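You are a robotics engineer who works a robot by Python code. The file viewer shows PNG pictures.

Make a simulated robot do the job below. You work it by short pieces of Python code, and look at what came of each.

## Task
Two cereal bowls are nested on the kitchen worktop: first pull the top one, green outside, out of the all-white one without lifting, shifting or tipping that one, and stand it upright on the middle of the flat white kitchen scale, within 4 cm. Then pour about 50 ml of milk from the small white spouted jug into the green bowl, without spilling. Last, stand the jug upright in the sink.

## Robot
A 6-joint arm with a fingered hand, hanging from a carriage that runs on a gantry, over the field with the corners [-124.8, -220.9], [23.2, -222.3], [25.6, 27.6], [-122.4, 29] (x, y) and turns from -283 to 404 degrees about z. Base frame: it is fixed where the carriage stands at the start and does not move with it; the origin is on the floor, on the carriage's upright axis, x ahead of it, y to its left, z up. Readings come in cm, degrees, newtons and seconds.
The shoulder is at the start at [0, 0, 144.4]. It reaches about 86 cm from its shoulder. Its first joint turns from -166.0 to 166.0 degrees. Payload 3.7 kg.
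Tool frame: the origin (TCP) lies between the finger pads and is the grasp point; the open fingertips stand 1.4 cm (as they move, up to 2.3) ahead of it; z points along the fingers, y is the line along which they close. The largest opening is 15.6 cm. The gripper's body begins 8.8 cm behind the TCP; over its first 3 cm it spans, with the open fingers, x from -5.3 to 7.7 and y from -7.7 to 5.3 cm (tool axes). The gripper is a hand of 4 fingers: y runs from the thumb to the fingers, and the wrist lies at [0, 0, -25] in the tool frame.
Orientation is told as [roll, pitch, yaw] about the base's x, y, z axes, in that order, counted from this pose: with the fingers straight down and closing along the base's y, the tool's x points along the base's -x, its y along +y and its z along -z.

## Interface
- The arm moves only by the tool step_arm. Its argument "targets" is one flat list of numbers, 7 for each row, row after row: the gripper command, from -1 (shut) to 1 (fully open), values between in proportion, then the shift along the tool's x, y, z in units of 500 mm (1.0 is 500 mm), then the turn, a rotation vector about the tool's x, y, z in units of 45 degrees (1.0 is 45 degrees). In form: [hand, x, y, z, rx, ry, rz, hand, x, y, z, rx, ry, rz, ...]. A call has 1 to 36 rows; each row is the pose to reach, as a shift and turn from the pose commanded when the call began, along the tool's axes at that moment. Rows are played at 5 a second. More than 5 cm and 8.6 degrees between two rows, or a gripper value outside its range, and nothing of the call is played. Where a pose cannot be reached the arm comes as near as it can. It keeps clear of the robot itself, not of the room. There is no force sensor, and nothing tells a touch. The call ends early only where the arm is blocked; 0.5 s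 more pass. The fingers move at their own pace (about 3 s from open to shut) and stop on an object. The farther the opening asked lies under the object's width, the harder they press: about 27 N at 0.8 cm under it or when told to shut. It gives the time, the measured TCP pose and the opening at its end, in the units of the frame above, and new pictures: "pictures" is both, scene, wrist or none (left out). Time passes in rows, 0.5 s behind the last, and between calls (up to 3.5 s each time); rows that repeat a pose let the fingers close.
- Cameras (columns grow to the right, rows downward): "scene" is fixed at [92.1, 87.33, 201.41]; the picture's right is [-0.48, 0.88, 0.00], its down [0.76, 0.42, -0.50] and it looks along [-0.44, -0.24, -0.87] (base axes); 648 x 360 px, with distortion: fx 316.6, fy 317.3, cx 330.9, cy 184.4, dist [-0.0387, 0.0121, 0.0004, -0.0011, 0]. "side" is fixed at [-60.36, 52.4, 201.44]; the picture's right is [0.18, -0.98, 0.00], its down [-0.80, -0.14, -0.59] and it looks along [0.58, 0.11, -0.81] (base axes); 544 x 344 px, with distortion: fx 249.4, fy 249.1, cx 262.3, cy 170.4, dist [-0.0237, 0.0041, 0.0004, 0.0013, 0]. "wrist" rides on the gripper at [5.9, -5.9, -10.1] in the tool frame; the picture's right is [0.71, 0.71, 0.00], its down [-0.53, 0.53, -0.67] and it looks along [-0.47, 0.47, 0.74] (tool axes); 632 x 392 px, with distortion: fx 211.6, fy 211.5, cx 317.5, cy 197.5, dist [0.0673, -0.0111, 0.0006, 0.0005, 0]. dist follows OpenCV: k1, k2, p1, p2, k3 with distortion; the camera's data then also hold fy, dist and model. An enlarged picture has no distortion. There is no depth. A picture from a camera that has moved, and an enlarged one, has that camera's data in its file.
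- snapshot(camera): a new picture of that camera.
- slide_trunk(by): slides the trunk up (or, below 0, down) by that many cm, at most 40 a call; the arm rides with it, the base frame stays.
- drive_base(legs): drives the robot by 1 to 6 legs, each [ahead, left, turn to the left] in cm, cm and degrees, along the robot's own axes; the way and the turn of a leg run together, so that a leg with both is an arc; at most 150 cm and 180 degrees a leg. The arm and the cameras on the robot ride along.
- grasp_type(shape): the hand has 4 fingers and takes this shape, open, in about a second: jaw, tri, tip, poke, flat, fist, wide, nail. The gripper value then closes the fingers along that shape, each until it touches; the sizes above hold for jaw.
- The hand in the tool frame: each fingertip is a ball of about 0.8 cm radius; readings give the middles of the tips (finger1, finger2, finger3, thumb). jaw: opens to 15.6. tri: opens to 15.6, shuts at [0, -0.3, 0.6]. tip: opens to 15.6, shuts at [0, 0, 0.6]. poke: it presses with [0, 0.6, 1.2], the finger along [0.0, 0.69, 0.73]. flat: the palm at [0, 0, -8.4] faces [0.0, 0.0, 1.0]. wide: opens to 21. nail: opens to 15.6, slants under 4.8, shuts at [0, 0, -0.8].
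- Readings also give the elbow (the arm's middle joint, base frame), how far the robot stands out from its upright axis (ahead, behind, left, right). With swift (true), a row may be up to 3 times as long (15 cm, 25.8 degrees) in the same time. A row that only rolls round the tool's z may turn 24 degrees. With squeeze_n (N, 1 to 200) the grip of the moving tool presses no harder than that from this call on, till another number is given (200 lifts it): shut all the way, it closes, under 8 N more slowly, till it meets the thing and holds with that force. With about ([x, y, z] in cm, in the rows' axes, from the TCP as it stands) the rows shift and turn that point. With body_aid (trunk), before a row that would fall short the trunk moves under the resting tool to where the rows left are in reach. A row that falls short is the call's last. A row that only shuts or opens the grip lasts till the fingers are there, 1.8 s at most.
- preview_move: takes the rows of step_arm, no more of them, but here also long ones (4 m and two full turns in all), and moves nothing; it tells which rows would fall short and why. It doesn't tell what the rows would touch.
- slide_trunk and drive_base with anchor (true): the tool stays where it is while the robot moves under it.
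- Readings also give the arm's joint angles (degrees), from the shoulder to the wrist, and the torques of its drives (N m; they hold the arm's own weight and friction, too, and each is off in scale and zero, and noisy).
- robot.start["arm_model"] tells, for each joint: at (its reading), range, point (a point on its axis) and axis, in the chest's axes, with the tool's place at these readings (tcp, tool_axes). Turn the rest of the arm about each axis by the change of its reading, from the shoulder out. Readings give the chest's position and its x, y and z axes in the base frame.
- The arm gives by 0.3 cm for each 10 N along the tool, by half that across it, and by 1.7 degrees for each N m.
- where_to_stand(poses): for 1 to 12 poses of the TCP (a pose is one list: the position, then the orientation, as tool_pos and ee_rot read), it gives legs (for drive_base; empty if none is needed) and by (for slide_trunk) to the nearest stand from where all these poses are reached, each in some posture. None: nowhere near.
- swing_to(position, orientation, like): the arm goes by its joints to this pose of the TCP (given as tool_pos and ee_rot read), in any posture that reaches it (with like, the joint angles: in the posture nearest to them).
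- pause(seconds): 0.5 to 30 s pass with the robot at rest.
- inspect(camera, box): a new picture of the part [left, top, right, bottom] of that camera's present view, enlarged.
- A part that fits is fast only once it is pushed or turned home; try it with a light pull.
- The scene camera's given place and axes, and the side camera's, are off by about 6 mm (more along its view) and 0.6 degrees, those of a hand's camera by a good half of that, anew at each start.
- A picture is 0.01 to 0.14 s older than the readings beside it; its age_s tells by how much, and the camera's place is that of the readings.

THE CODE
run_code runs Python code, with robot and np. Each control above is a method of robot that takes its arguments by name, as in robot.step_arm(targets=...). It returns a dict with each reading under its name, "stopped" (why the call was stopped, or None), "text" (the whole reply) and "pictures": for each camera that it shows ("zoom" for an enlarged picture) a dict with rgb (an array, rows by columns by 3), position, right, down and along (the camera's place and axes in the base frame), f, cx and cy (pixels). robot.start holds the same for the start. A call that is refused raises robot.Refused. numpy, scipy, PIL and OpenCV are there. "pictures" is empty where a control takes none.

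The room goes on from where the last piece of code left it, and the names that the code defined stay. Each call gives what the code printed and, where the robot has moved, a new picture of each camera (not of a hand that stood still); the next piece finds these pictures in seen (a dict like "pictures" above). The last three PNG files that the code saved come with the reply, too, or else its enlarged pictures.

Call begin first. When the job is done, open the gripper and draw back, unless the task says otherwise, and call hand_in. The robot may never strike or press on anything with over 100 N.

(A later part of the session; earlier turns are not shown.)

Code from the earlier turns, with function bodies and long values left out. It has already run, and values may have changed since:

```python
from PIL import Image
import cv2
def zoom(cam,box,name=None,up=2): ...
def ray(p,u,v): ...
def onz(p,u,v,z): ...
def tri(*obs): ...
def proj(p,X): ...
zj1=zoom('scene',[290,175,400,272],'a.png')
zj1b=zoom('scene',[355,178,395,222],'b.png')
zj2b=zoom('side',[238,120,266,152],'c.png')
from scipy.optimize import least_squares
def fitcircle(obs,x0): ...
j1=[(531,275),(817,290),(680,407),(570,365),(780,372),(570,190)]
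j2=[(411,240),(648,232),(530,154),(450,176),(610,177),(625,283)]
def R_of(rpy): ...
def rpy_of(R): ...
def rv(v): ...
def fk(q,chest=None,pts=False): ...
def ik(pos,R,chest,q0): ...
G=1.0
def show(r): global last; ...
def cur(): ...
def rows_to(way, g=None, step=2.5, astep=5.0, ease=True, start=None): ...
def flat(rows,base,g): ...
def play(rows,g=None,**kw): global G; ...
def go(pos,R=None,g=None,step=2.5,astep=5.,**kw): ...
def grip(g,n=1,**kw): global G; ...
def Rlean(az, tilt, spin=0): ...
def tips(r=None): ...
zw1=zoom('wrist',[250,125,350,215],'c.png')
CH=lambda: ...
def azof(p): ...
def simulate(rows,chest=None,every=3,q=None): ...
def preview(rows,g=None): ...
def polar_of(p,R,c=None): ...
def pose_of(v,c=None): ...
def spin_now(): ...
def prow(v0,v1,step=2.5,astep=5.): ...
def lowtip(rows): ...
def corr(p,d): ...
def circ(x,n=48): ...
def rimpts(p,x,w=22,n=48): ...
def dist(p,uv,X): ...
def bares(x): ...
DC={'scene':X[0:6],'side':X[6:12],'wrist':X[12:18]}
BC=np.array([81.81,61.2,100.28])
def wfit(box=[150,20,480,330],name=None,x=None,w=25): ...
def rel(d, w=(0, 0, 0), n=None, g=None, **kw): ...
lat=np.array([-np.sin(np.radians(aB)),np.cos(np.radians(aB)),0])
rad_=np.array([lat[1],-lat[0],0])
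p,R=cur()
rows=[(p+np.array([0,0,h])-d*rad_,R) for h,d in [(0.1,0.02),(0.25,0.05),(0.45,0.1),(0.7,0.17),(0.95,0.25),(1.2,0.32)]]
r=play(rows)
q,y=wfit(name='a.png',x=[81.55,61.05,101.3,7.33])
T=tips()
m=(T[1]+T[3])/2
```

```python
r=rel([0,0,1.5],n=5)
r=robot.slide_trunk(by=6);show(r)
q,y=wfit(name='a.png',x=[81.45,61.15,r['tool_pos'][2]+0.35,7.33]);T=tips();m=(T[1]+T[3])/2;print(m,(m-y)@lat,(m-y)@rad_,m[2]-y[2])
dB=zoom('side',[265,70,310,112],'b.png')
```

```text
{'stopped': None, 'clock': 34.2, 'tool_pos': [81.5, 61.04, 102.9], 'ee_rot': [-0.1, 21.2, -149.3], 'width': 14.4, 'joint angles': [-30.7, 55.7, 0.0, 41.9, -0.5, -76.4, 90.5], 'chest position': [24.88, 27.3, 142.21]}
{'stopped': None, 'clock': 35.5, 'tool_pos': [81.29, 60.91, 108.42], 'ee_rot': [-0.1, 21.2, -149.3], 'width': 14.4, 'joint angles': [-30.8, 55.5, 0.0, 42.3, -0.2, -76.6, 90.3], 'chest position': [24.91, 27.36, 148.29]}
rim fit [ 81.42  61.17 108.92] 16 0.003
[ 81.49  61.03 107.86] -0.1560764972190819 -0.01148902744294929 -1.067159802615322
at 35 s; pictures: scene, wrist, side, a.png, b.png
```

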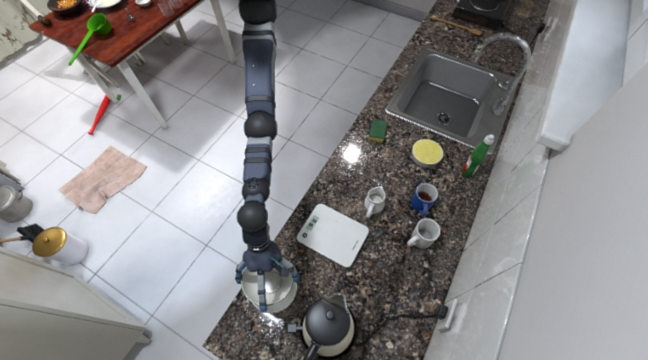

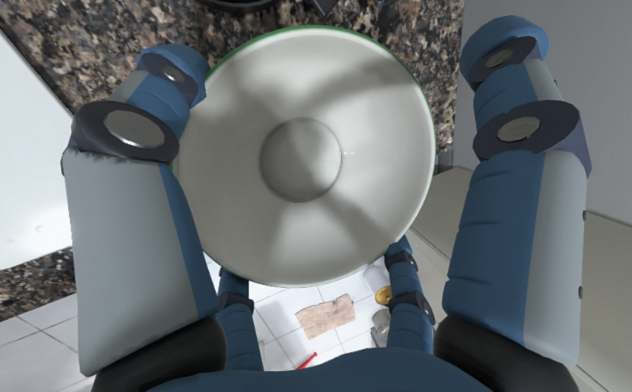

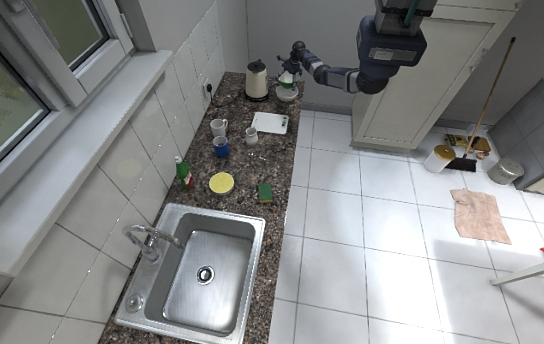

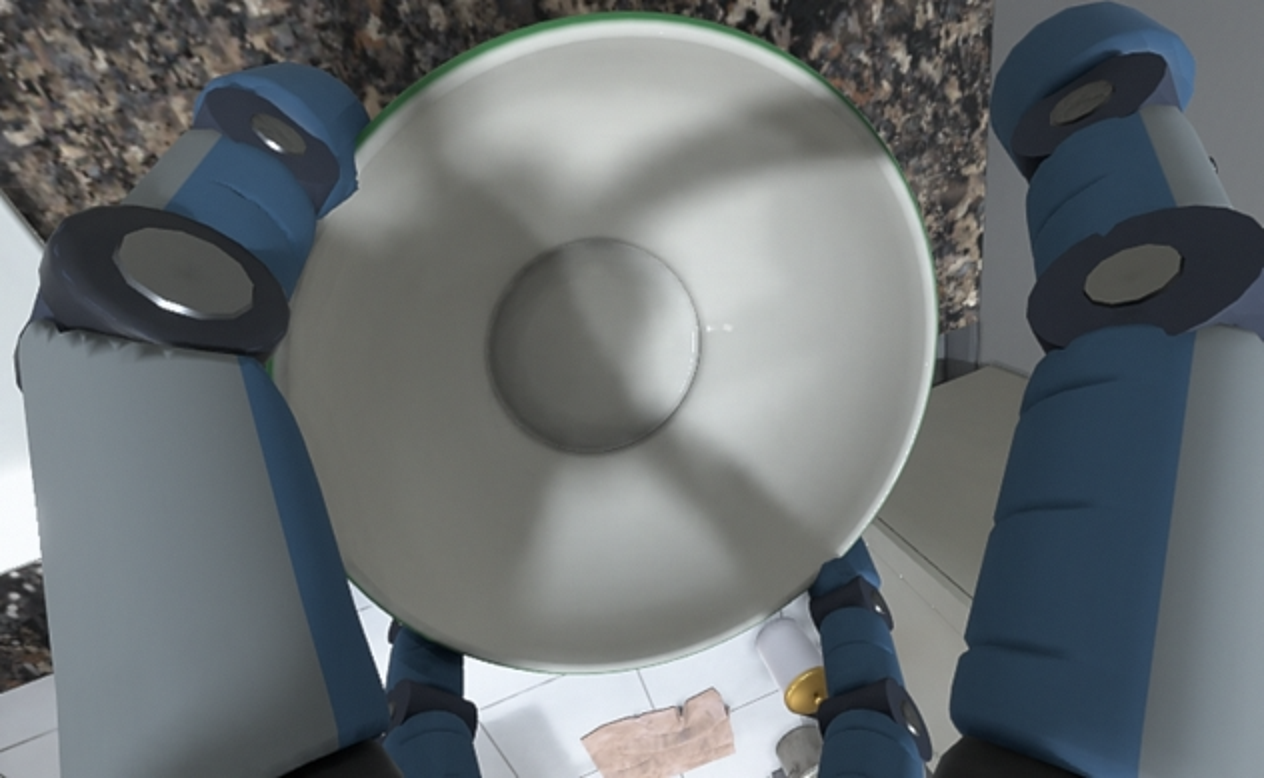

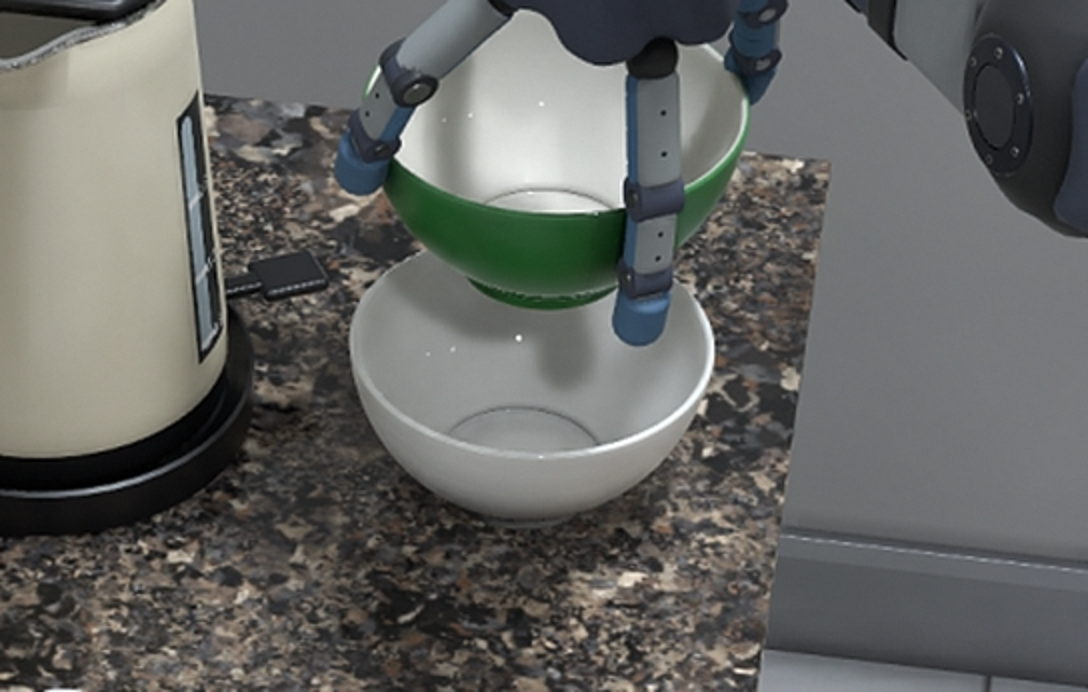

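```python
dq=corr(dB,DC['side'])
wp=[(353,345),(711,345),(540,456),(420,425),(650,431),(385,280)]
f=least_squares(lambda y:[np.hypot(*(onz(dq,u,v,y[0])[:2]-BC[:2]))-y[1] for u,v in wp],[97.7,7.3]);print('white rim z,r',f.x,f.fun)
zq=corr(zj1,DC['scene']);cs=np.array([onz(zq,*uv,92.87) for uv in [(460,203),(835,398),(678,692),(280,477)]]);print(cs.mean(0))
SC=np.array([54.9,68.7])
v0=polar_of(*cur()); v0[4]=v0[4]-360 if v0[4]>0 else v0[4]; print(v0)
c=CH();aS=azof(SC);rS=np.hypot(*(SC-c[:2]))-0.2
keys=np.array([v0,[42,56.5,106.5,21.1,-180],[aS,rS,102.0,21.1,-180]])
from scipy.interpolate import CubicSpline
cs_=CubicSpline([0,.55,1],keys,bc_type='natural')
n=26;rows=[pose_of(cs_((lambda s:s*s*(3-2*s))(i/n))) for i in range(1,n+1)]
simulate(rows,every=3);preview(rows)
```

```text
white rim z,r [97.7   7.27] [ 0.02  0.09  0.06 -0.12  0.02 -0.07]
[55.01 68.42 92.87]
[  30.76   65.61  108.42   21.2  -180.05]
0 [ 81.2  61.  108.4] [-30.8  54.6   0.   43.5   0.  -76.9  90. ] 0.0
3 [ 79.6  61.5 108.3] [-32.   51.4   0.   50.    0.  -80.2  90. ] 0.0
6 [ 76.6  62.4 108.1] [-34.1  46.3   0.   59.9   0.  -85.1  90. ] 0.0
9 [ 72.7  63.5 107.6] [-37.1  40.7   0.   70.   -0.  -89.6  90. ] 0.0
12 [ 68.2  64.8 106.8] [-40.8  35.4   0.   78.5  -0.  -92.8  90. ] 0.0
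15 [ 63.7  66.1 105.5] [-45.   30.6   0.   84.4  -0.  -93.9  90. ] 0.0
18 [ 59.6  67.4 104. ] [-49.1  26.6   0.   87.9  -0.  -93.5  90. ] 0.0
21 [ 56.5  68.2 102.7] [-52.2  23.7   0.   90.   -0.  -92.6  90. ] 0.0
24 [ 54.9  68.5 102. ] [-53.9  22.3   0.   90.8  -0.  -92.   90. ] 0.0
25 [ 54.8  68.5 102. ] [-54.   22.2   0.   90.9  -0.  -92.   90. ] 0.0
every row is in reach
fingertips at the last pose, as now bent (base frame): [[60.0, 75.6, 105.2], [61.5, 64.2, 101.8], [50.1, 62.0, 98.7], [48.7, 73.5, 101.7]]
at 35 s; pictures: scene, wrist, side
```

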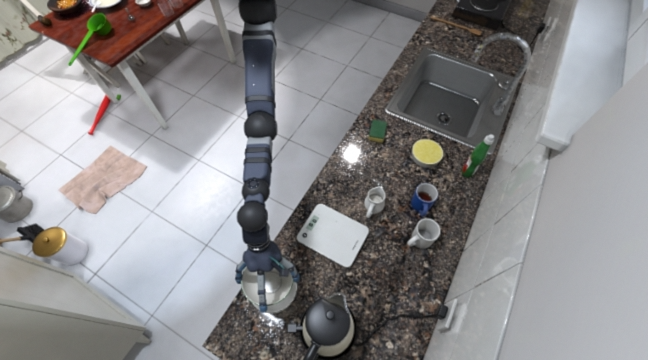

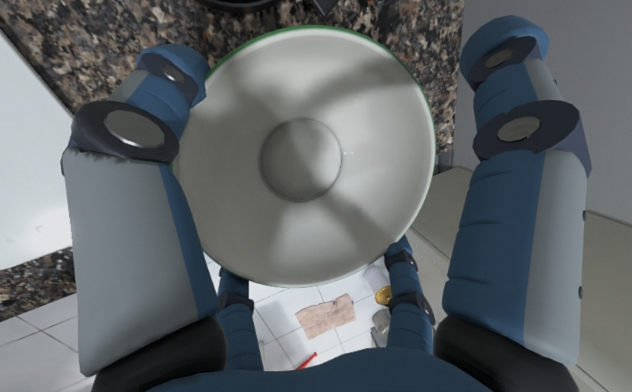

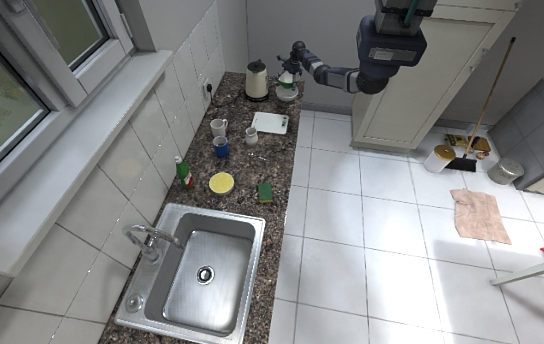

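```python
r=robot.slide_trunk(by=9);show(r)
v0=polar_of(*cur()); v0[4]=v0[4]-360 if v0[4]>0 else v0[4]; print(v0)
c=CH();aS=azof(SC);rS=np.hypot(*(SC-c[:2]))-0.2
keys=np.array([v0,[41,57,110,21.1,-180],[aS,rS,102.0,21.1,-180]])
cs_=CubicSpline([0,.55,1],keys,bc_type='natural')
n=28;rows=[pose_of(cs_((lambda s:s*s*(3-2*s))(i/n))) for i in range(1,n+1)]
simulate(rows,every=4)
pv=robot.preview_move(targets=flat(rows,cur(),G));print(pv['text'])
if 'every row is in reach' in pv['text']:
    r=play(rows)
    q,y=wfit(name='a.png',x=[*SC,r['tool_pos'][2]+0.45,7.33])
    dS=zoom('side',[235,85,305,150],'b.png')
```

```text
{'stopped': None, 'clock': 37.1, 'tool_pos': [81.4, 60.96, 117.64], 'ee_rot': [-0.1, 21.2, -149.3], 'width': 14.4, 'joint angles': [-30.8, 55.5, 0.0, 42.1, -0.4, -76.4, 90.5], 'chest position': [24.91, 27.29, 157.37]}
[  30.8    65.76  117.64   21.2  -180.09]
0 [ 81.3  61.  117.6] [-30.9  55.1   0.   42.5   0.  -76.5  90.1] 0.0
4 [ 79.4  61.5 116.6] [-32.1  50.9   0.   49.2   0.  -78.9  90.1] 0.0
8 [ 75.6  62.5 114.5] [-34.7  43.9   0.   59.    0.  -81.7  90. ] 0.0
12 [ 70.6  63.8 111.6] [-38.6  36.2   0.   67.5   0.  -82.6  90. ] 0.0
16 [ 64.9  65.7 108.2] [-43.8  29.4   0.   72.4   0.  -80.8  90. ] 0.0
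20 [ 59.5  67.4 104.9] [-49.2  24.3   0.   74.    0.  -77.2  90. ] 0.0
24 [ 55.8  68.3 102.6] [-53.1  21.2   0.   74.    0.  -74.2  90. ] 0.0
27 [ 54.8  68.5 102. ] [-54.1  20.5   0.   73.9   0.  -73.3  90. ] 0.0
every row is in reach
fingertips at the last pose, as now bent (base frame): [[59.9, 75.5, 105.0], [61.4, 64.1, 101.6], [50.0, 61.9, 98.5], [48.6, 73.5, 101.5]]
{'stopped': None, 'clock': 43.0, 'tool_pos': [54.85, 68.57, 101.98], 'ee_rot': [0.1, 21.0, -126.1], 'width': 14.4, 'joint angles': [-54.4, 20.8, 0.0, 73.6, 1.0, -73.4, 89.5], 'chest position': [24.92, 27.29, 157.37]}
rim fit [ 54.69  68.8  102.45] 16 0.004
at 43 s; pictures: scene, wrist, side, a.png, b.png
```

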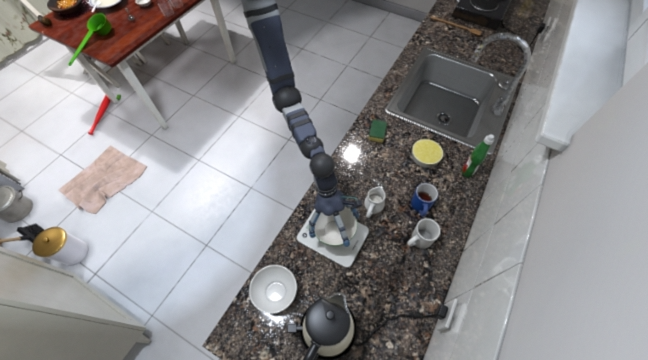

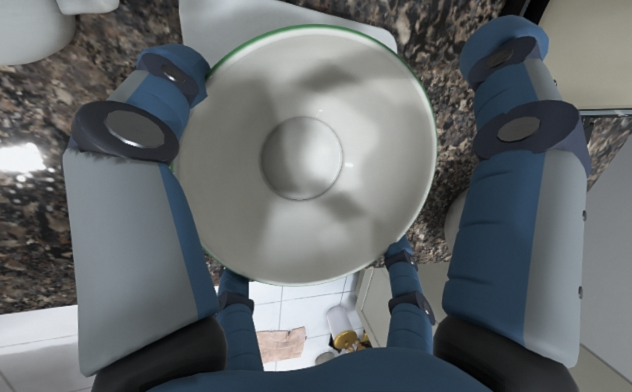

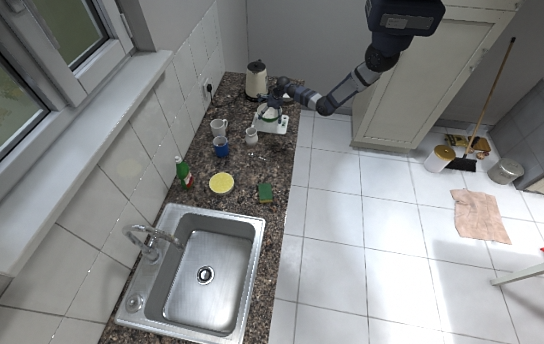

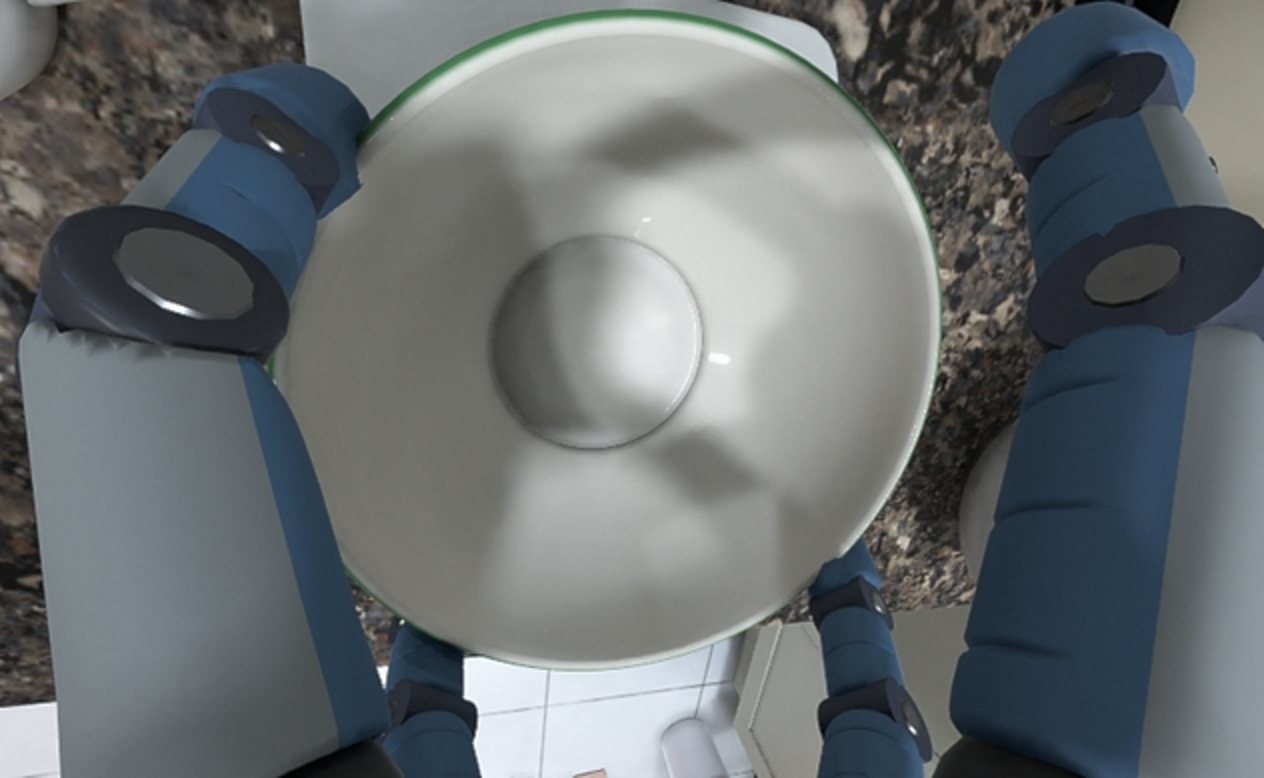

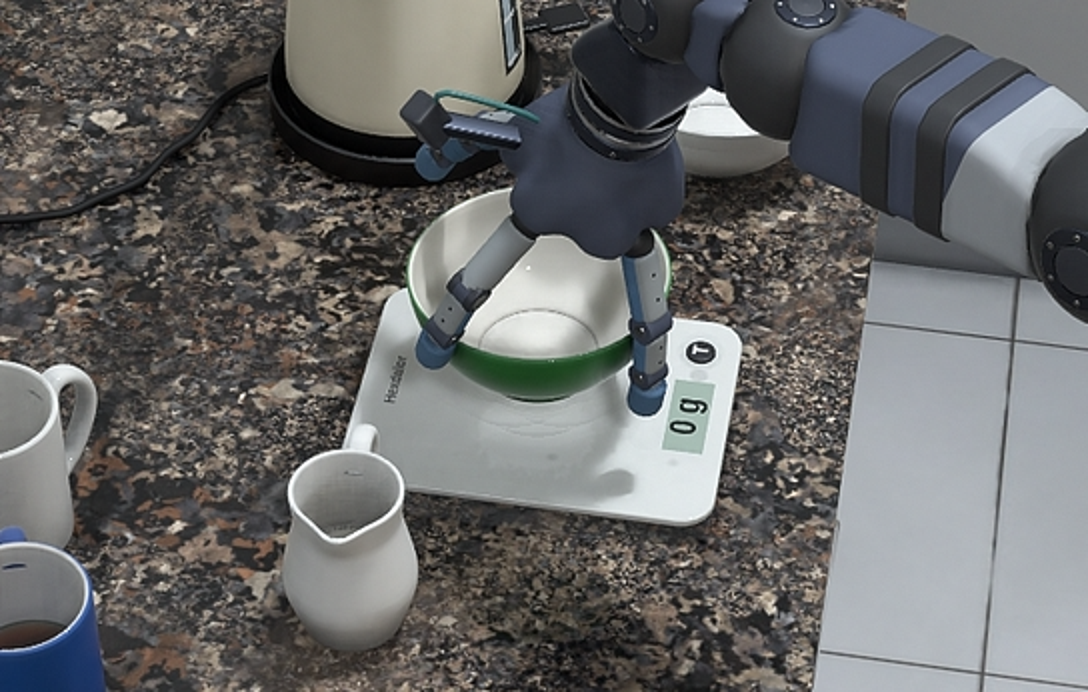

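```python
def disp(cam='side'):
    if cam=='side':
        z=robot.inspect(camera='side',box=[277,114,292,131])['pictures']['zoom']
    else:
        z=robot.inspect(camera='scene',box=[300,210,325,238])['pictures']['zoom']
    q=corr(z,DC[cam])
    W=np.array([[51.2,61.3,92.85],[58.5,61.3,92.85],[58.5,57.9,92.85],[51.2,57.9,92.85]])
    H=cv2.getPerspectiveTransform(proj(q,W).astype('f4'),np.array([[0,0],[292,0],[292,136],[0,136]],'f4'))
    return cv2.warpPerspective(z['rgb'],H,(292,136),flags=cv2.INTER_CUBIC)
def sheet(ims,labels,name,cols=4):
    out=[]
    for im,l in zip(ims,labels):
        t=np.full((im.shape[0]+26,im.shape[1]+6,3),255,'u1');t[26:,3:-3]=im
        cv2.putText(t,str(l),(4,19),cv2.FONT_HERSHEY_SIMPLEX,0.6,(200,0,0),1,cv2.LINE_AA);out.append(t)
    while len(out)%cols: out.append(np.full_like(out[0],255))
    Image.fromarray(np.vstack([np.hstack(out[i:i+cols]) for i in range(0,len(out),cols)])).save(name)
ims=[];lb=[]
r=rel([0.1,0,-2.4],n=7);ims.append(disp());lb.append(r['tool_pos'][2])
for i in range(3):
    r=rel([0,0,-0.17],n=2);ims.append(disp());lb.append(r['tool_pos'][2])
sheet(ims,lb,'a.png')
q,y=wfit(x=[*SC,r['tool_pos'][2]+0.45,7.33])
dS=zoom('side',[245,98,297,142],'b.png')
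```

```text
{'stopped': None, 'clock': 44.9, 'tool_pos': [54.94, 68.57, 99.68], 'ee_rot': [0.1, 21.0, -126.1], 'width': 14.4, 'joint angles': [-54.2, 21.4, 0.0, 67.7, 0.6, -68.0, 89.7], 'chest position': [24.92, 27.29, 157.37]}
{'stopped': None, 'clock': 45.5, 'tool_pos': [54.95, 68.6, 99.5], 'ee_rot': [0.1, 21.0, -126.1], 'width': 14.39, 'joint angles': [-54.2, 21.4, 0.0, 67.3, 0.5, -67.7, 89.8], 'chest position': [24.92, 27.29, 157.37]}
{'stopped': None, 'clock': 46.1, 'tool_pos': [54.99, 68.71, 99.4], 'ee_rot': [0.0, 20.9, -126.0], 'width': 14.39, 'joint angles': [-54.1, 21.6, 0.0, 66.6, 0.4, -67.3, 89.7], 'chest position': [24.92, 27.29, 157.37]}
{'stopped': None, 'clock': 46.8, 'tool_pos': [54.96, 68.63, 99.26], 'ee_rot': [0.1, 21.1, -126.0], 'width': 14.39, 'joint angles': [-54.1, 21.5, 0.0, 66.5, 0.4, -67.0, 89.8], 'chest position': [24.92, 27.29, 157.38]}
rim fit [55.09 68.79 99.78] 14 0.004
at 47 s; pictures: scene, wrist, side, a.png, b.png
```

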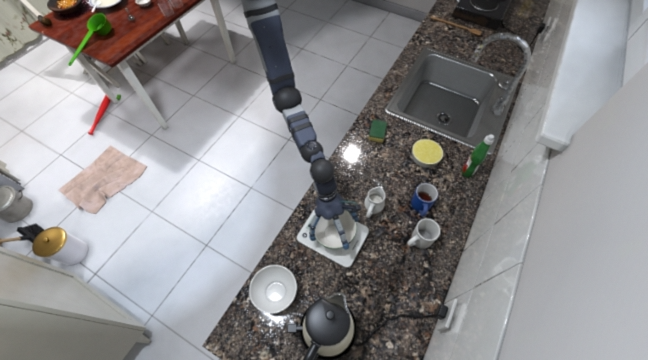

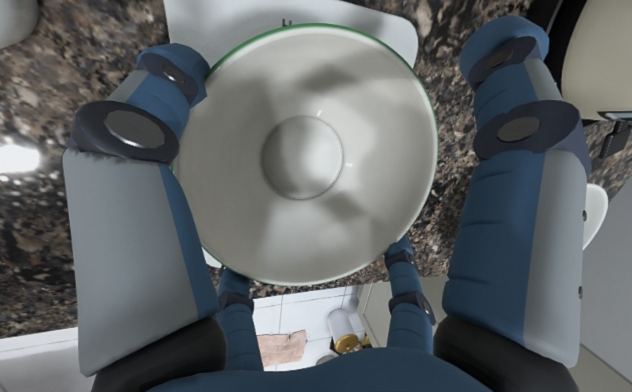

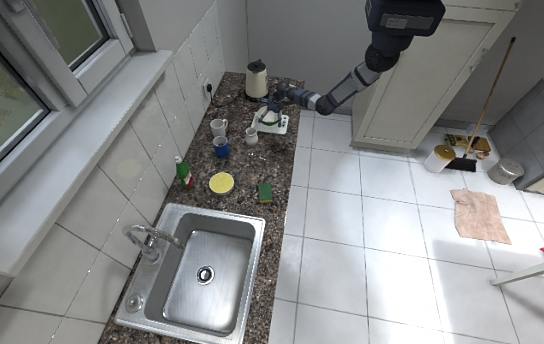

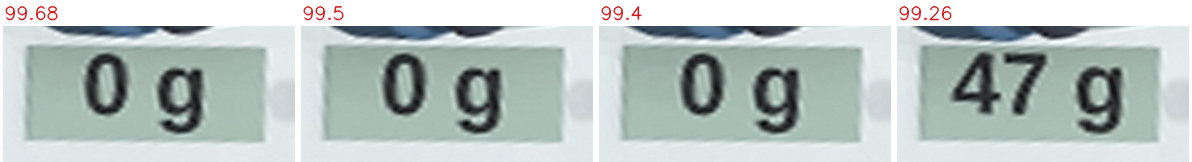

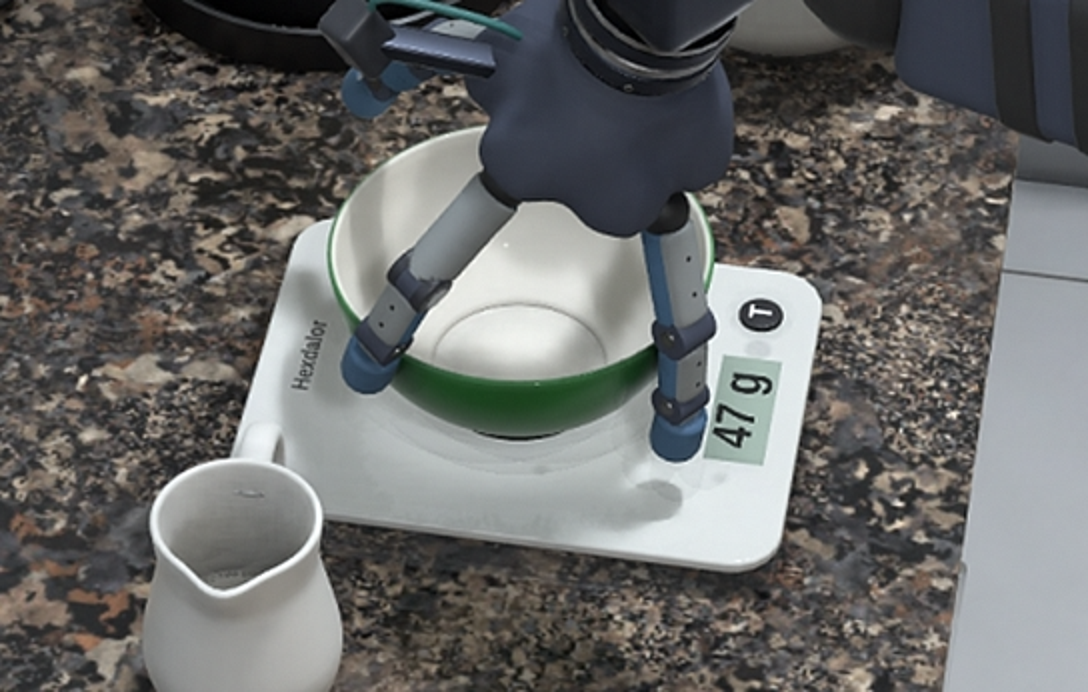

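```python
ims=[];lb=[]
r=rel([0,0,-0.15],n=3);ims.append(disp());lb.append('down')
r=grip(1.0,n=5);ims.append(disp());lb.append('open')
r=robot.pause(seconds=1.5);show(r);print(r['fingertips']);ims.append(disp());lb.append('wait')
sheet(ims,lb,'a.png')
q,y=wfit(name='b.png',x=[55,68.8,99.65,7.33]);T=tips();m=(T[1]+T[3])/2;print(m-y,np.hypot(*(T-y)[:,:2].T))
```

```text
{'stopped': None, 'clock': 47.5, 'tool_pos': [54.98, 68.63, 99.21], 'ee_rot': [0.0, 21.1, -126.1], 'width': 14.37, 'joint angles': [-54.0, 21.5, 0.0, 66.4, 0.2, -66.8, 90.0], 'chest position': [24.92, 27.29, 157.38]}
{'stopped': None, 'clock': 49.5, 'tool_pos': [54.89, 68.7, 99.01], 'ee_rot': [0.2, 21.0, -126.0], 'width': 15.57, 'joint angles': [-54.1, 21.5, 0.0, 66.0, 0.5, -66.5, 89.8], 'chest position': [24.93, 27.3, 157.37]}
[[11.17, -0.02, -0.9], [-0.01, 8.54, 0.62], [-11.2, -0.01, -0.89], [-0.02, -8.52, 0.69]]
{'stopped': None, 'clock': 51.0, 'tool_pos': [54.89, 68.7, 99.01], 'ee_rot': [0.2, 21.0, -126.0], 'width': 15.57, 'joint angles': [-54.1, 21.5, 0.0, 66.0, 0.5, -66.5, 89.8], 'chest position': [24.93, 27.3, 157.37]}
[[11.17, -0.02, -0.9], [-0.01, 8.54, 0.62], [-11.2, -0.01, -0.89], [-0.02, -8.52, 0.69]]
rim fit [54.95 68.73 99.54] 17 0.006
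[ 0.08  0.14 -1.14] [10.05  8.51 10.83  8.55]
at 51 s; pictures: scene, wrist, side, a.png, b.png
```

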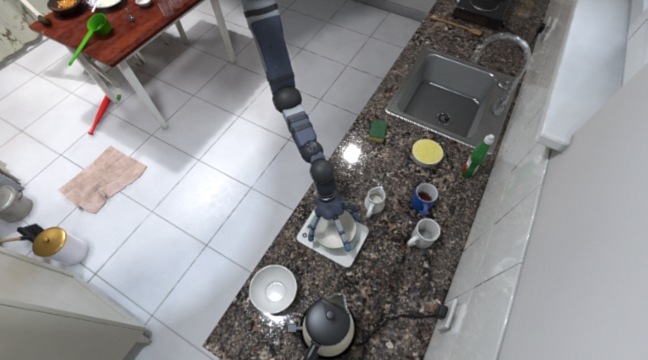

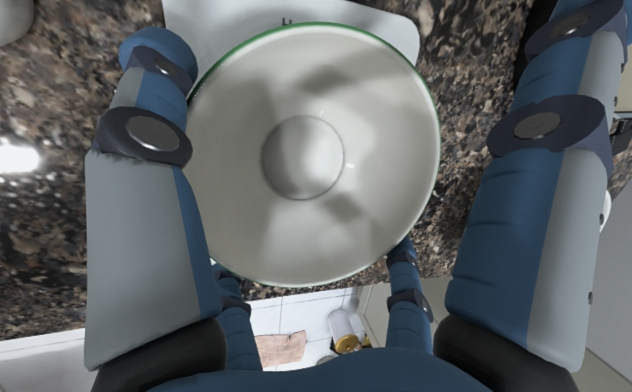

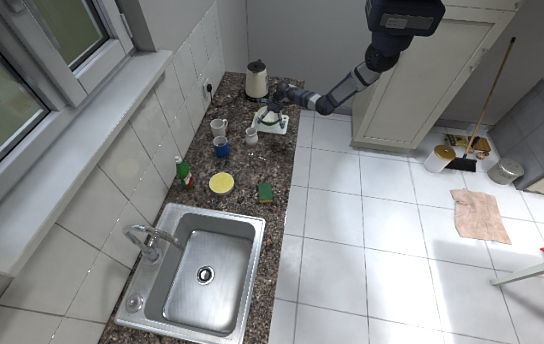

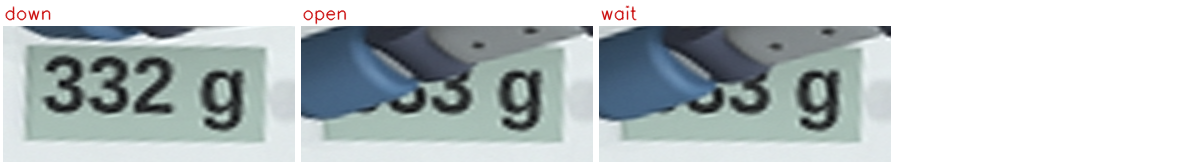

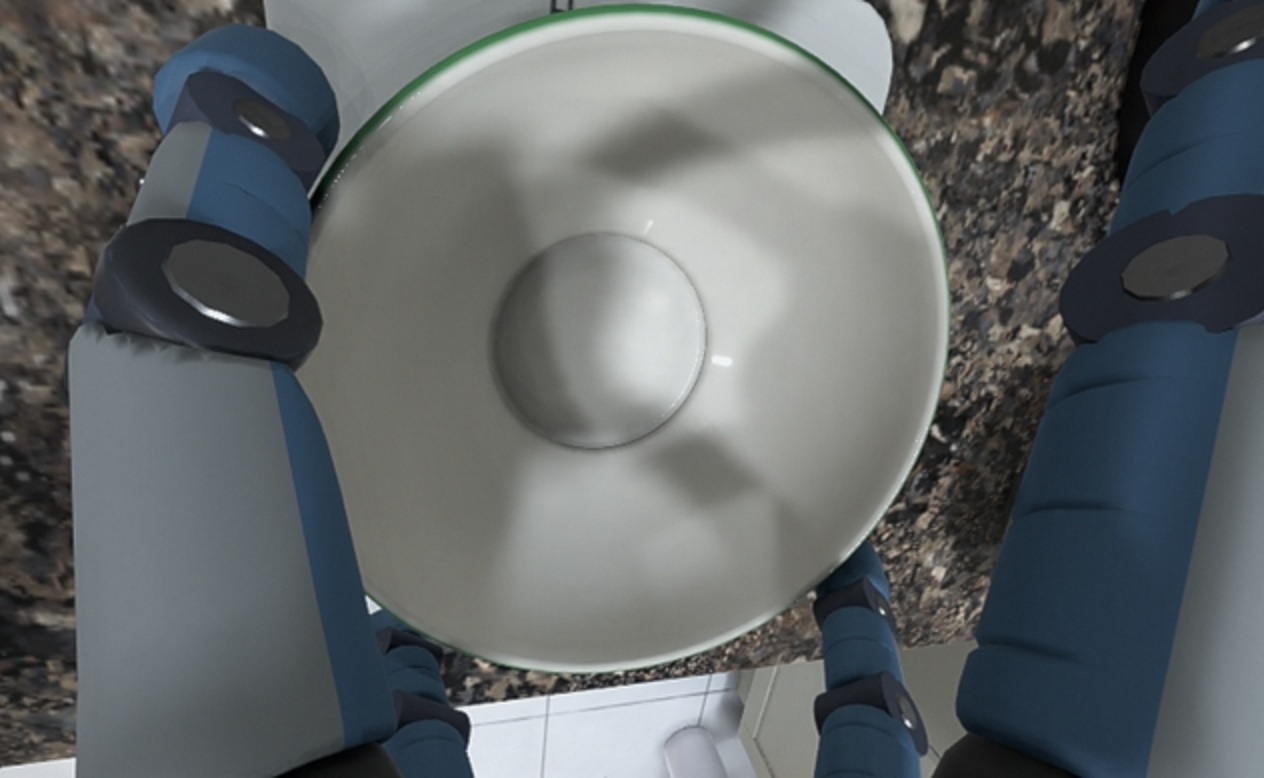

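```python
r=rel([0,0,3],n=8)
r=rel([0,0,5],n=6)
r=robot.slide_trunk(by=3.5);show(r)
sheet([disp(),disp('scene')],['side','scene'],'a.png')
q,y=wfit(name='b.png',x=[55,68.8,99.55,7.33])
dB2=zoom('side',[265,70,310,112],'c.png')
```

```text
{'stopped': None, 'clock': 53.0, 'tool_pos': [54.96, 68.61, 102.0], 'ee_rot': [0.2, 21.0, -126.0], 'width': 15.57, 'joint angles': [-54.2, 21.0, 0.0, 73.3, 0.8, -73.3, 89.6], 'chest position': [24.92, 27.3, 157.37]}
{'stopped': None, 'clock': 54.6, 'tool_pos': [54.89, 68.75, 107.0], 'ee_rot': [0.2, 21.0, -126.0], 'width': 15.57, 'joint angles': [-54.7, 21.2, 0.0, 83.6, 3.2, -83.8, 87.5], 'chest position': [24.92, 27.3, 157.37]}
{'stopped': None, 'clock': 55.6, 'tool_pos': [55.01, 68.66, 110.46], 'ee_rot': [0.1, 21.0, -126.0], 'width': 15.57, 'joint angles': [-54.4, 21.3, 0.0, 83.7, 1.8, -84.0, 88.7], 'chest position': [25.03, 27.29, 160.87]}
rim fit [54.83 68.83 99.68] 18 0.007
at 56 s; pictures: scene, wrist, side, a.png, b.png, c.png
```

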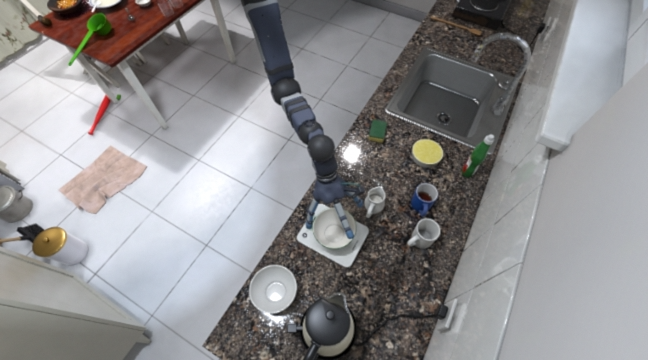

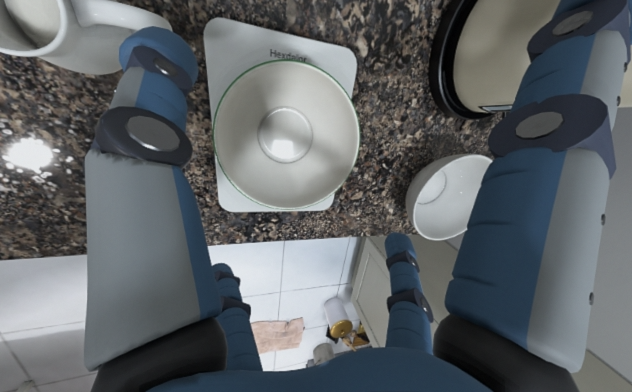

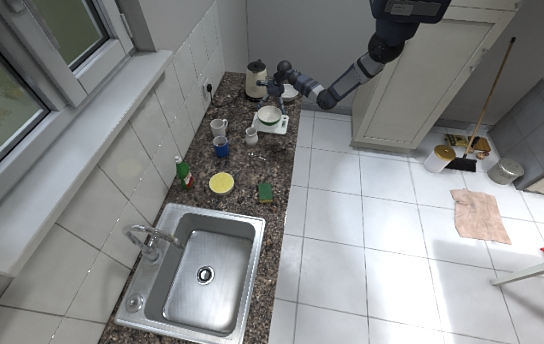

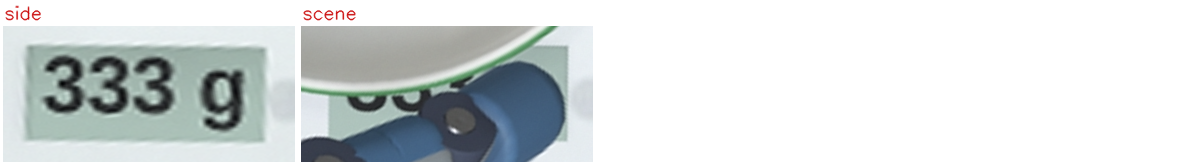

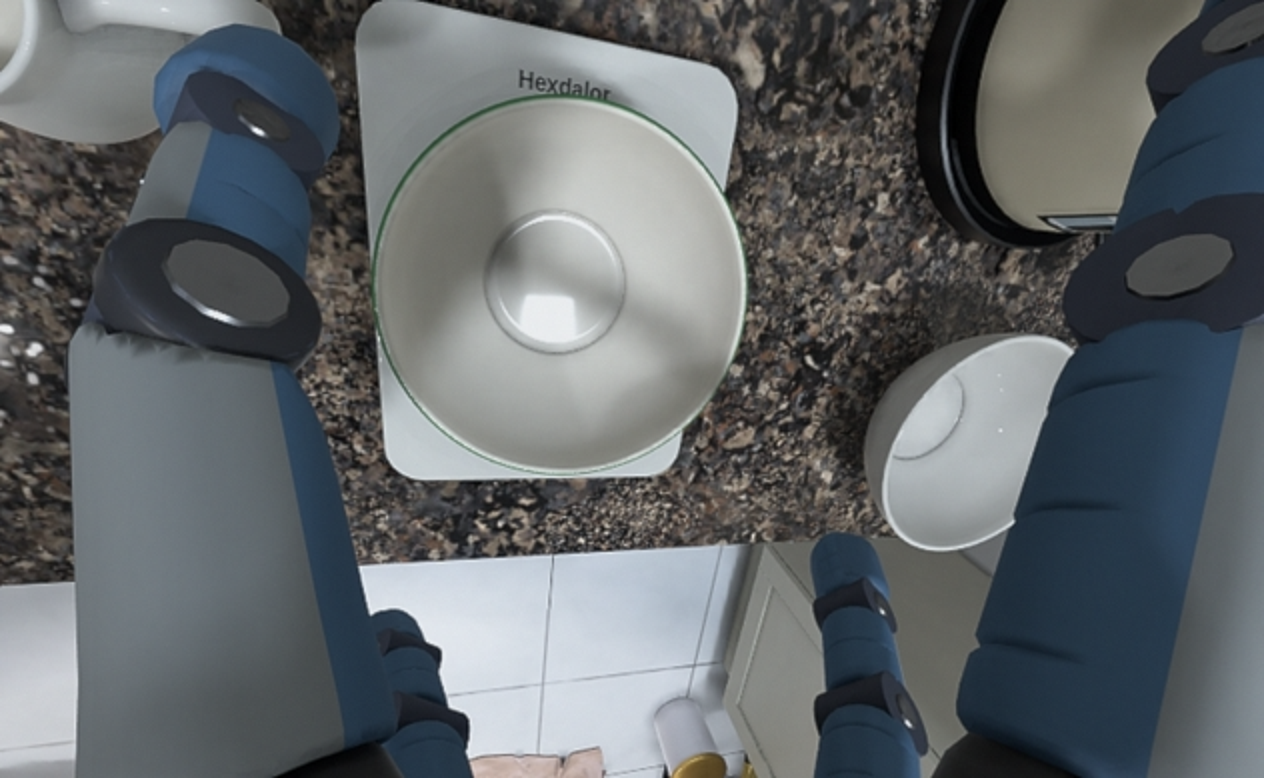

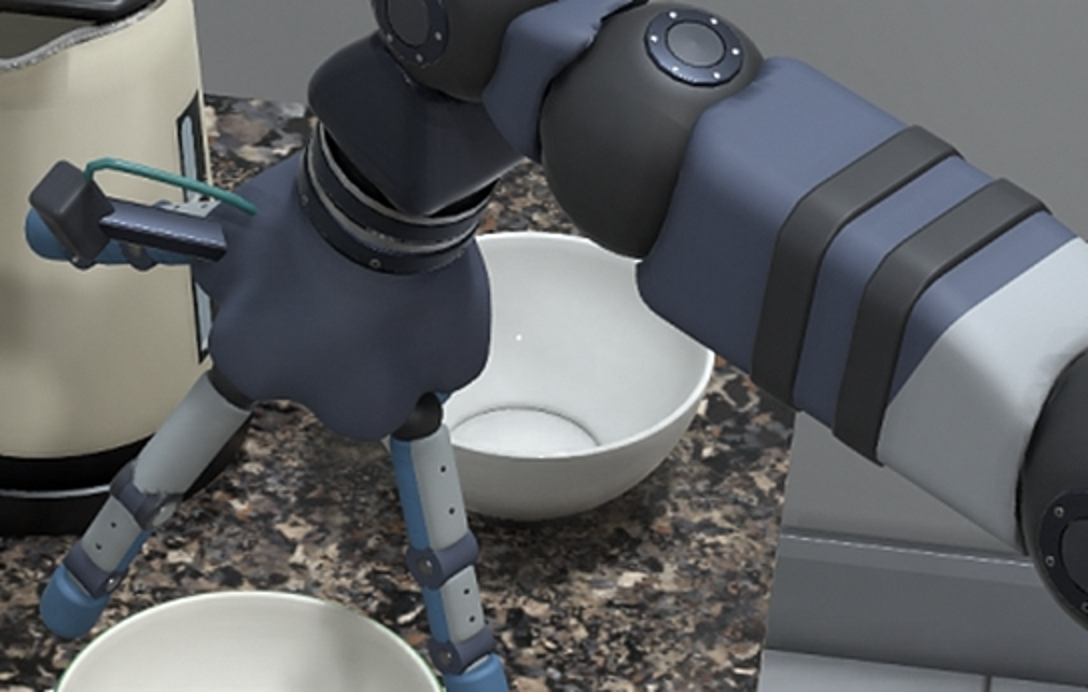

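```python
GB=np.array([54.9,68.78,99.55])
qw=corr(zw1,DC['wrist']);qs=corr(zj1b,DC['scene']);qd=corr(zj2b,DC['side'])
jw=[(402,530),(420,460),(470,412),(440,625),(520,673),(620,688),(720,662),(780,606)]
print('rim',fitcircle([(qs,j1),(qd,j2),(qw,jw)],[37.5,76.3,101,3]))
J,_=fitcircle([(qs,j1),(qd,j2),(qw,jw)],[37.5,76.3,101,3])
silw=[(640,101),(560,117),(500,157),(450,215),(420,290),(414,340),(425,420),(700,118),(760,175),(810,250),(829,330),(820,400),(795,460)]
sild=[(418,290),(408,340),(400,400),(408,455),(435,510),(470,548),(535,568),(600,553),(640,515),(668,455),(676,405),(665,340),(645,290)]
for z in np.arange(91.1,101,0.75):
    dl=[np.hypot(*(onz(qw,u,v,z)[:2]-J[:2])) for u,v in silw];dd=[np.hypot(*(onz(qd,u,v,z)[:2]-J[:2])) for u,v in sild]
    print(round(z,2),np.round([min(dl[:7]),min(dl[7:]),min(dd[:7]),min(dd[6:])],2))
mw=[(630,484),(540,465),(720,467),(490,432)];ms=[(640,270),(565,283),(720,297),(770,340)]
for z in np.arange(94,98.1,0.5):
    print('milk',z,np.round([np.hypot(*(onz(qw,u,v,z)[:2]-J[:2])) for u,v in mw],2),np.round([np.hypot(*(onz(qs,u,v,z)[:2]-J[:2])) for u,v in ms],2))
print('spout',tri((qs,727,145),(qd,503,341),(qw,766,402)))
print('handle',tri((qs,535,625),(qw,375,685)), tri((qs,565,520),(qd,565,112)))
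```

```text
rim (array([ 37.56,  76.31, 100.88,   3.1 ]), array([-0.07,  0.09, -0.04, -0.01,  0.03, -0.04, -0.04,  0.04, -0.  ,  0.02, -0.04, -0.04,  0.01,  0.04,  0.05,  0.09,  0.01, -0.04, -0.03, -0.02]))
91.1 [2.81 2.76 2.79 2.78]
91.85 [3.1  2.97 3.18 3.13]
92.6 [3.34 3.22 3.46 3.49]
93.35 [3.56 3.5  3.62 3.58]
94.1 [3.69 3.64 3.75 3.75]
94.85 [3.74 3.72 3.71 3.76]
95.6 [3.7  3.65 3.72 3.73]
96.35 [3.6  3.51 3.51 3.54]
97.1 [3.35 3.28 3.36 3.45]
97.85 [3.18 3.13 3.28 3.15]
98.6 [3.11 3.08 3.04 3.01]
99.35 [3.13 3.13 2.97 3.05]
100.1 [3.25 3.27 3.09 3.26]
100.85 [3.46 3.5  3.36 3.61]
milk 94.0 [3.98 4.   3.91 3.92] [3.97 3.84 3.95 3.95]
milk 94.5 [3.6  3.64 3.59 3.61] [3.7  3.62 3.68 3.73]
milk 95.0 [3.22 3.28 3.27 3.31] [3.43 3.41 3.42 3.53]
milk 95.5 [2.84 2.93 2.97 3.03] [3.16 3.2  3.16 3.33]
milk 96.0 [2.46 2.58 2.68 2.76] [2.89 3.01 2.9  3.15]
milk 96.5 [2.08 2.24 2.42 2.53] [2.62 2.83 2.65 2.98]
milk 97.0 [1.7  1.93 2.2  2.33] [2.35 2.67 2.4  2.83]
milk 97.5 [1.33 1.63 2.01 2.17] [2.08 2.52 2.16 2.7 ]
milk 98.0 [0.96 1.39 1.89 2.08] [1.82 2.4  1.93 2.59]
spout (array([ 33.78,  76.13, 100.89]), [0.15, 0.08, 0.08])
handle (array([45.06, 76.93, 97.99]), [0.01, 0.01]) (array([43.37, 76.58, 99.84]), [0.06, 0.06])
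at 56 s; pictures: none, as the robot has not moved
```

```python
JC=np.array([37.56,76.31,100.88]);hdir=3.3
r=robot.grasp_type(shape='jaw');show(r);G=1.0
v0=polar_of(*cur()); v0[4]=v0[4]-360 if v0[4]>0 else v0[4]; print(v0)
c=CH();aJ=azof(JC);rJ=np.hypot(*(JC[:2]-c[:2]))
spinJ=hdir-225-aJ+360;print(aJ,rJ,spinJ)
vm=np.array([(v0[0]+aJ)/2,52,108.5,21,spinJ])
v1=np.array([aJ,rJ,106.0,0,spinJ])
rowsA=prow(v0,vm,step=3,astep=12*0.7);rowsB=prow(vm,v1,step=2,astep=4)
qq=simulate(rowsA,every=6);simulate(rowsB,every=2,q=qq);print(len(rowsA),min(lowtip(rowsA)),min(lowtip(rowsB)))
```

```text
{'stopped': None, 'clock': 56.5, 'tool_pos': [55.02, 68.66, 110.48], 'ee_rot': [0.1, 21.0, -126.0], 'width': 15.56, 'joint angles': [-54.4, 21.3, 0.0, 83.7, 1.8, -84.0, 88.6], 'chest position': [25.03, 27.29, 160.87]}
[  54.06   51.1   110.48   21.   -180.06]
75.66163883232484 50.59606012329419 62.63836116767516
0 [ 55.   68.7 110.5] [-54.1  21.2   0.   83.5   0.  -83.7  89.7] 0.0
6 [ 54.6  69.1 110.4] [-54.7  21.3   0.   83.1   0.  -83.4  74.9] 0.0
12 [ 53.6  69.9 110.1] [-56.2  21.4   0.   82.3   0.  -82.8  42.8] 0.0
18 [ 52.2  70.9 109.7] [-58.1  21.7   0.   81.2   0.  -81.9   0. ] 0.0
24 [ 50.7  72.1 109.4] [-60.2  21.9   0.   80.    0.  -80.9 -47.1] 0.0
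30 [ 49.2  73.1 109. ] [-62.2  22.2   0.   78.8   0.  -79.9 -92.1] 0.0
36 [ 48.   73.9 108.7] [ -63.8   22.4    0.    77.8    0.   -79.2 -128.4] 0.0
42 [ 47.2  74.3 108.5] [ -64.7   22.5    0.    77.2    0.   -78.7 -149.7] 0.0
45 [ 47.1  74.4 108.5] [ -64.9   22.5    0.    77.1    0.   -78.7 -152.6] 0.0
0 [ 46.8  74.5 108.4] [ -65.2   23.     0.    76.4    0.   -79.2 -152.6] 0.0
2 [ 44.7  75.1 107.9] [ -67.7   26.2    0.    71.3    0.   -82.  -152.7] 0.0
4 [ 41.6  75.7 107. ] [ -71.2   31.3    0.    62.1    0.   -84.7 -152.7] 0.0
6 [ 38.8  76.2 106.3] [ -74.3   37.     0.    50.8    0.   -85.1 -152.7] 0.0
8 [ 37.6  76.3 106. ] [ -75.7   40.     0.    44.4    0.   -84.4 -152.7] 0.0
46 105.2 105.2
at 57 s; pictures: scene, wrist, side
```

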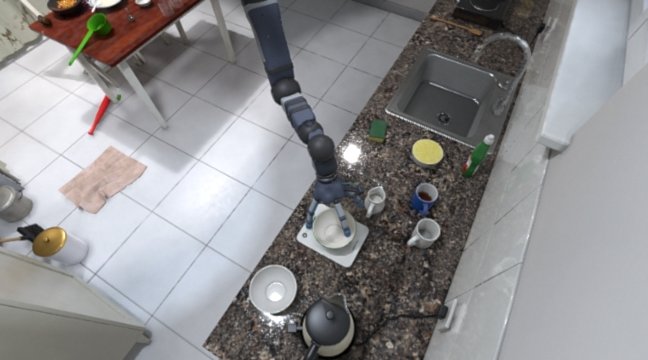

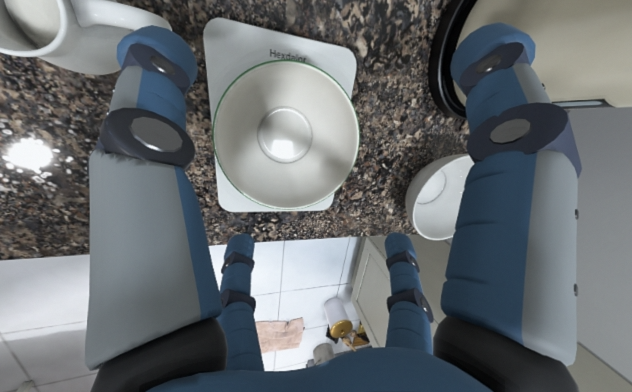

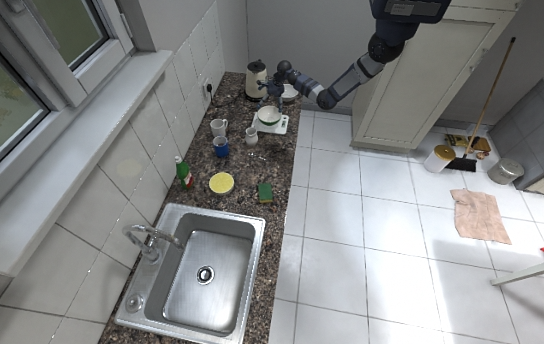

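```python
r=play(rowsA+rowsB)
r=grip(0.38,n=1,squeeze_n=20)
wJ=zoom('wrist',[170,0,470,300],'a.png')
sJ=zoom('scene',[335,140,425,235],'b.png')
dJ=zoom('side',[222,100,284,162],'c.png')
print(tips())
```

```text
{'stopped': None, 'clock': 68.5, 'tool_pos': [37.46, 76.1, 106.09], 'ee_rot': [-0.4, -0.3, 138.3], 'width': 15.57, 'joint angles': [-75.3, 38.8, 0.0, 47.2, -1.0, -85.5, -151.9], 'chest position': [25.02, 27.29, 160.87]}
{'stopped': None, 'clock': 70.2, 'tool_pos': [37.49, 76.12, 106.1], 'ee_rot': [-0.4, -0.3, 138.3], 'width': 10.64, 'joint angles': [-75.3, 38.8, 0.0, 47.2, -1.3, -85.5, -151.7], 'chest position': [25.03, 27.29, 160.87]}
[[6.13, 0.1, 0.76], [0.03, 6.07, 0.55], [-6.04, 0.08, 0.54], [-0.02, -6.21, 0.61]]
[[ 42.    71.97 105.31]
 [ 33.47  71.57 105.51]
 [ 32.93  80.08 105.59]
 [ 41.61  80.77 105.53]]
at 70 s; pictures: scene, wrist, side, a.png, b.png, c.png
```

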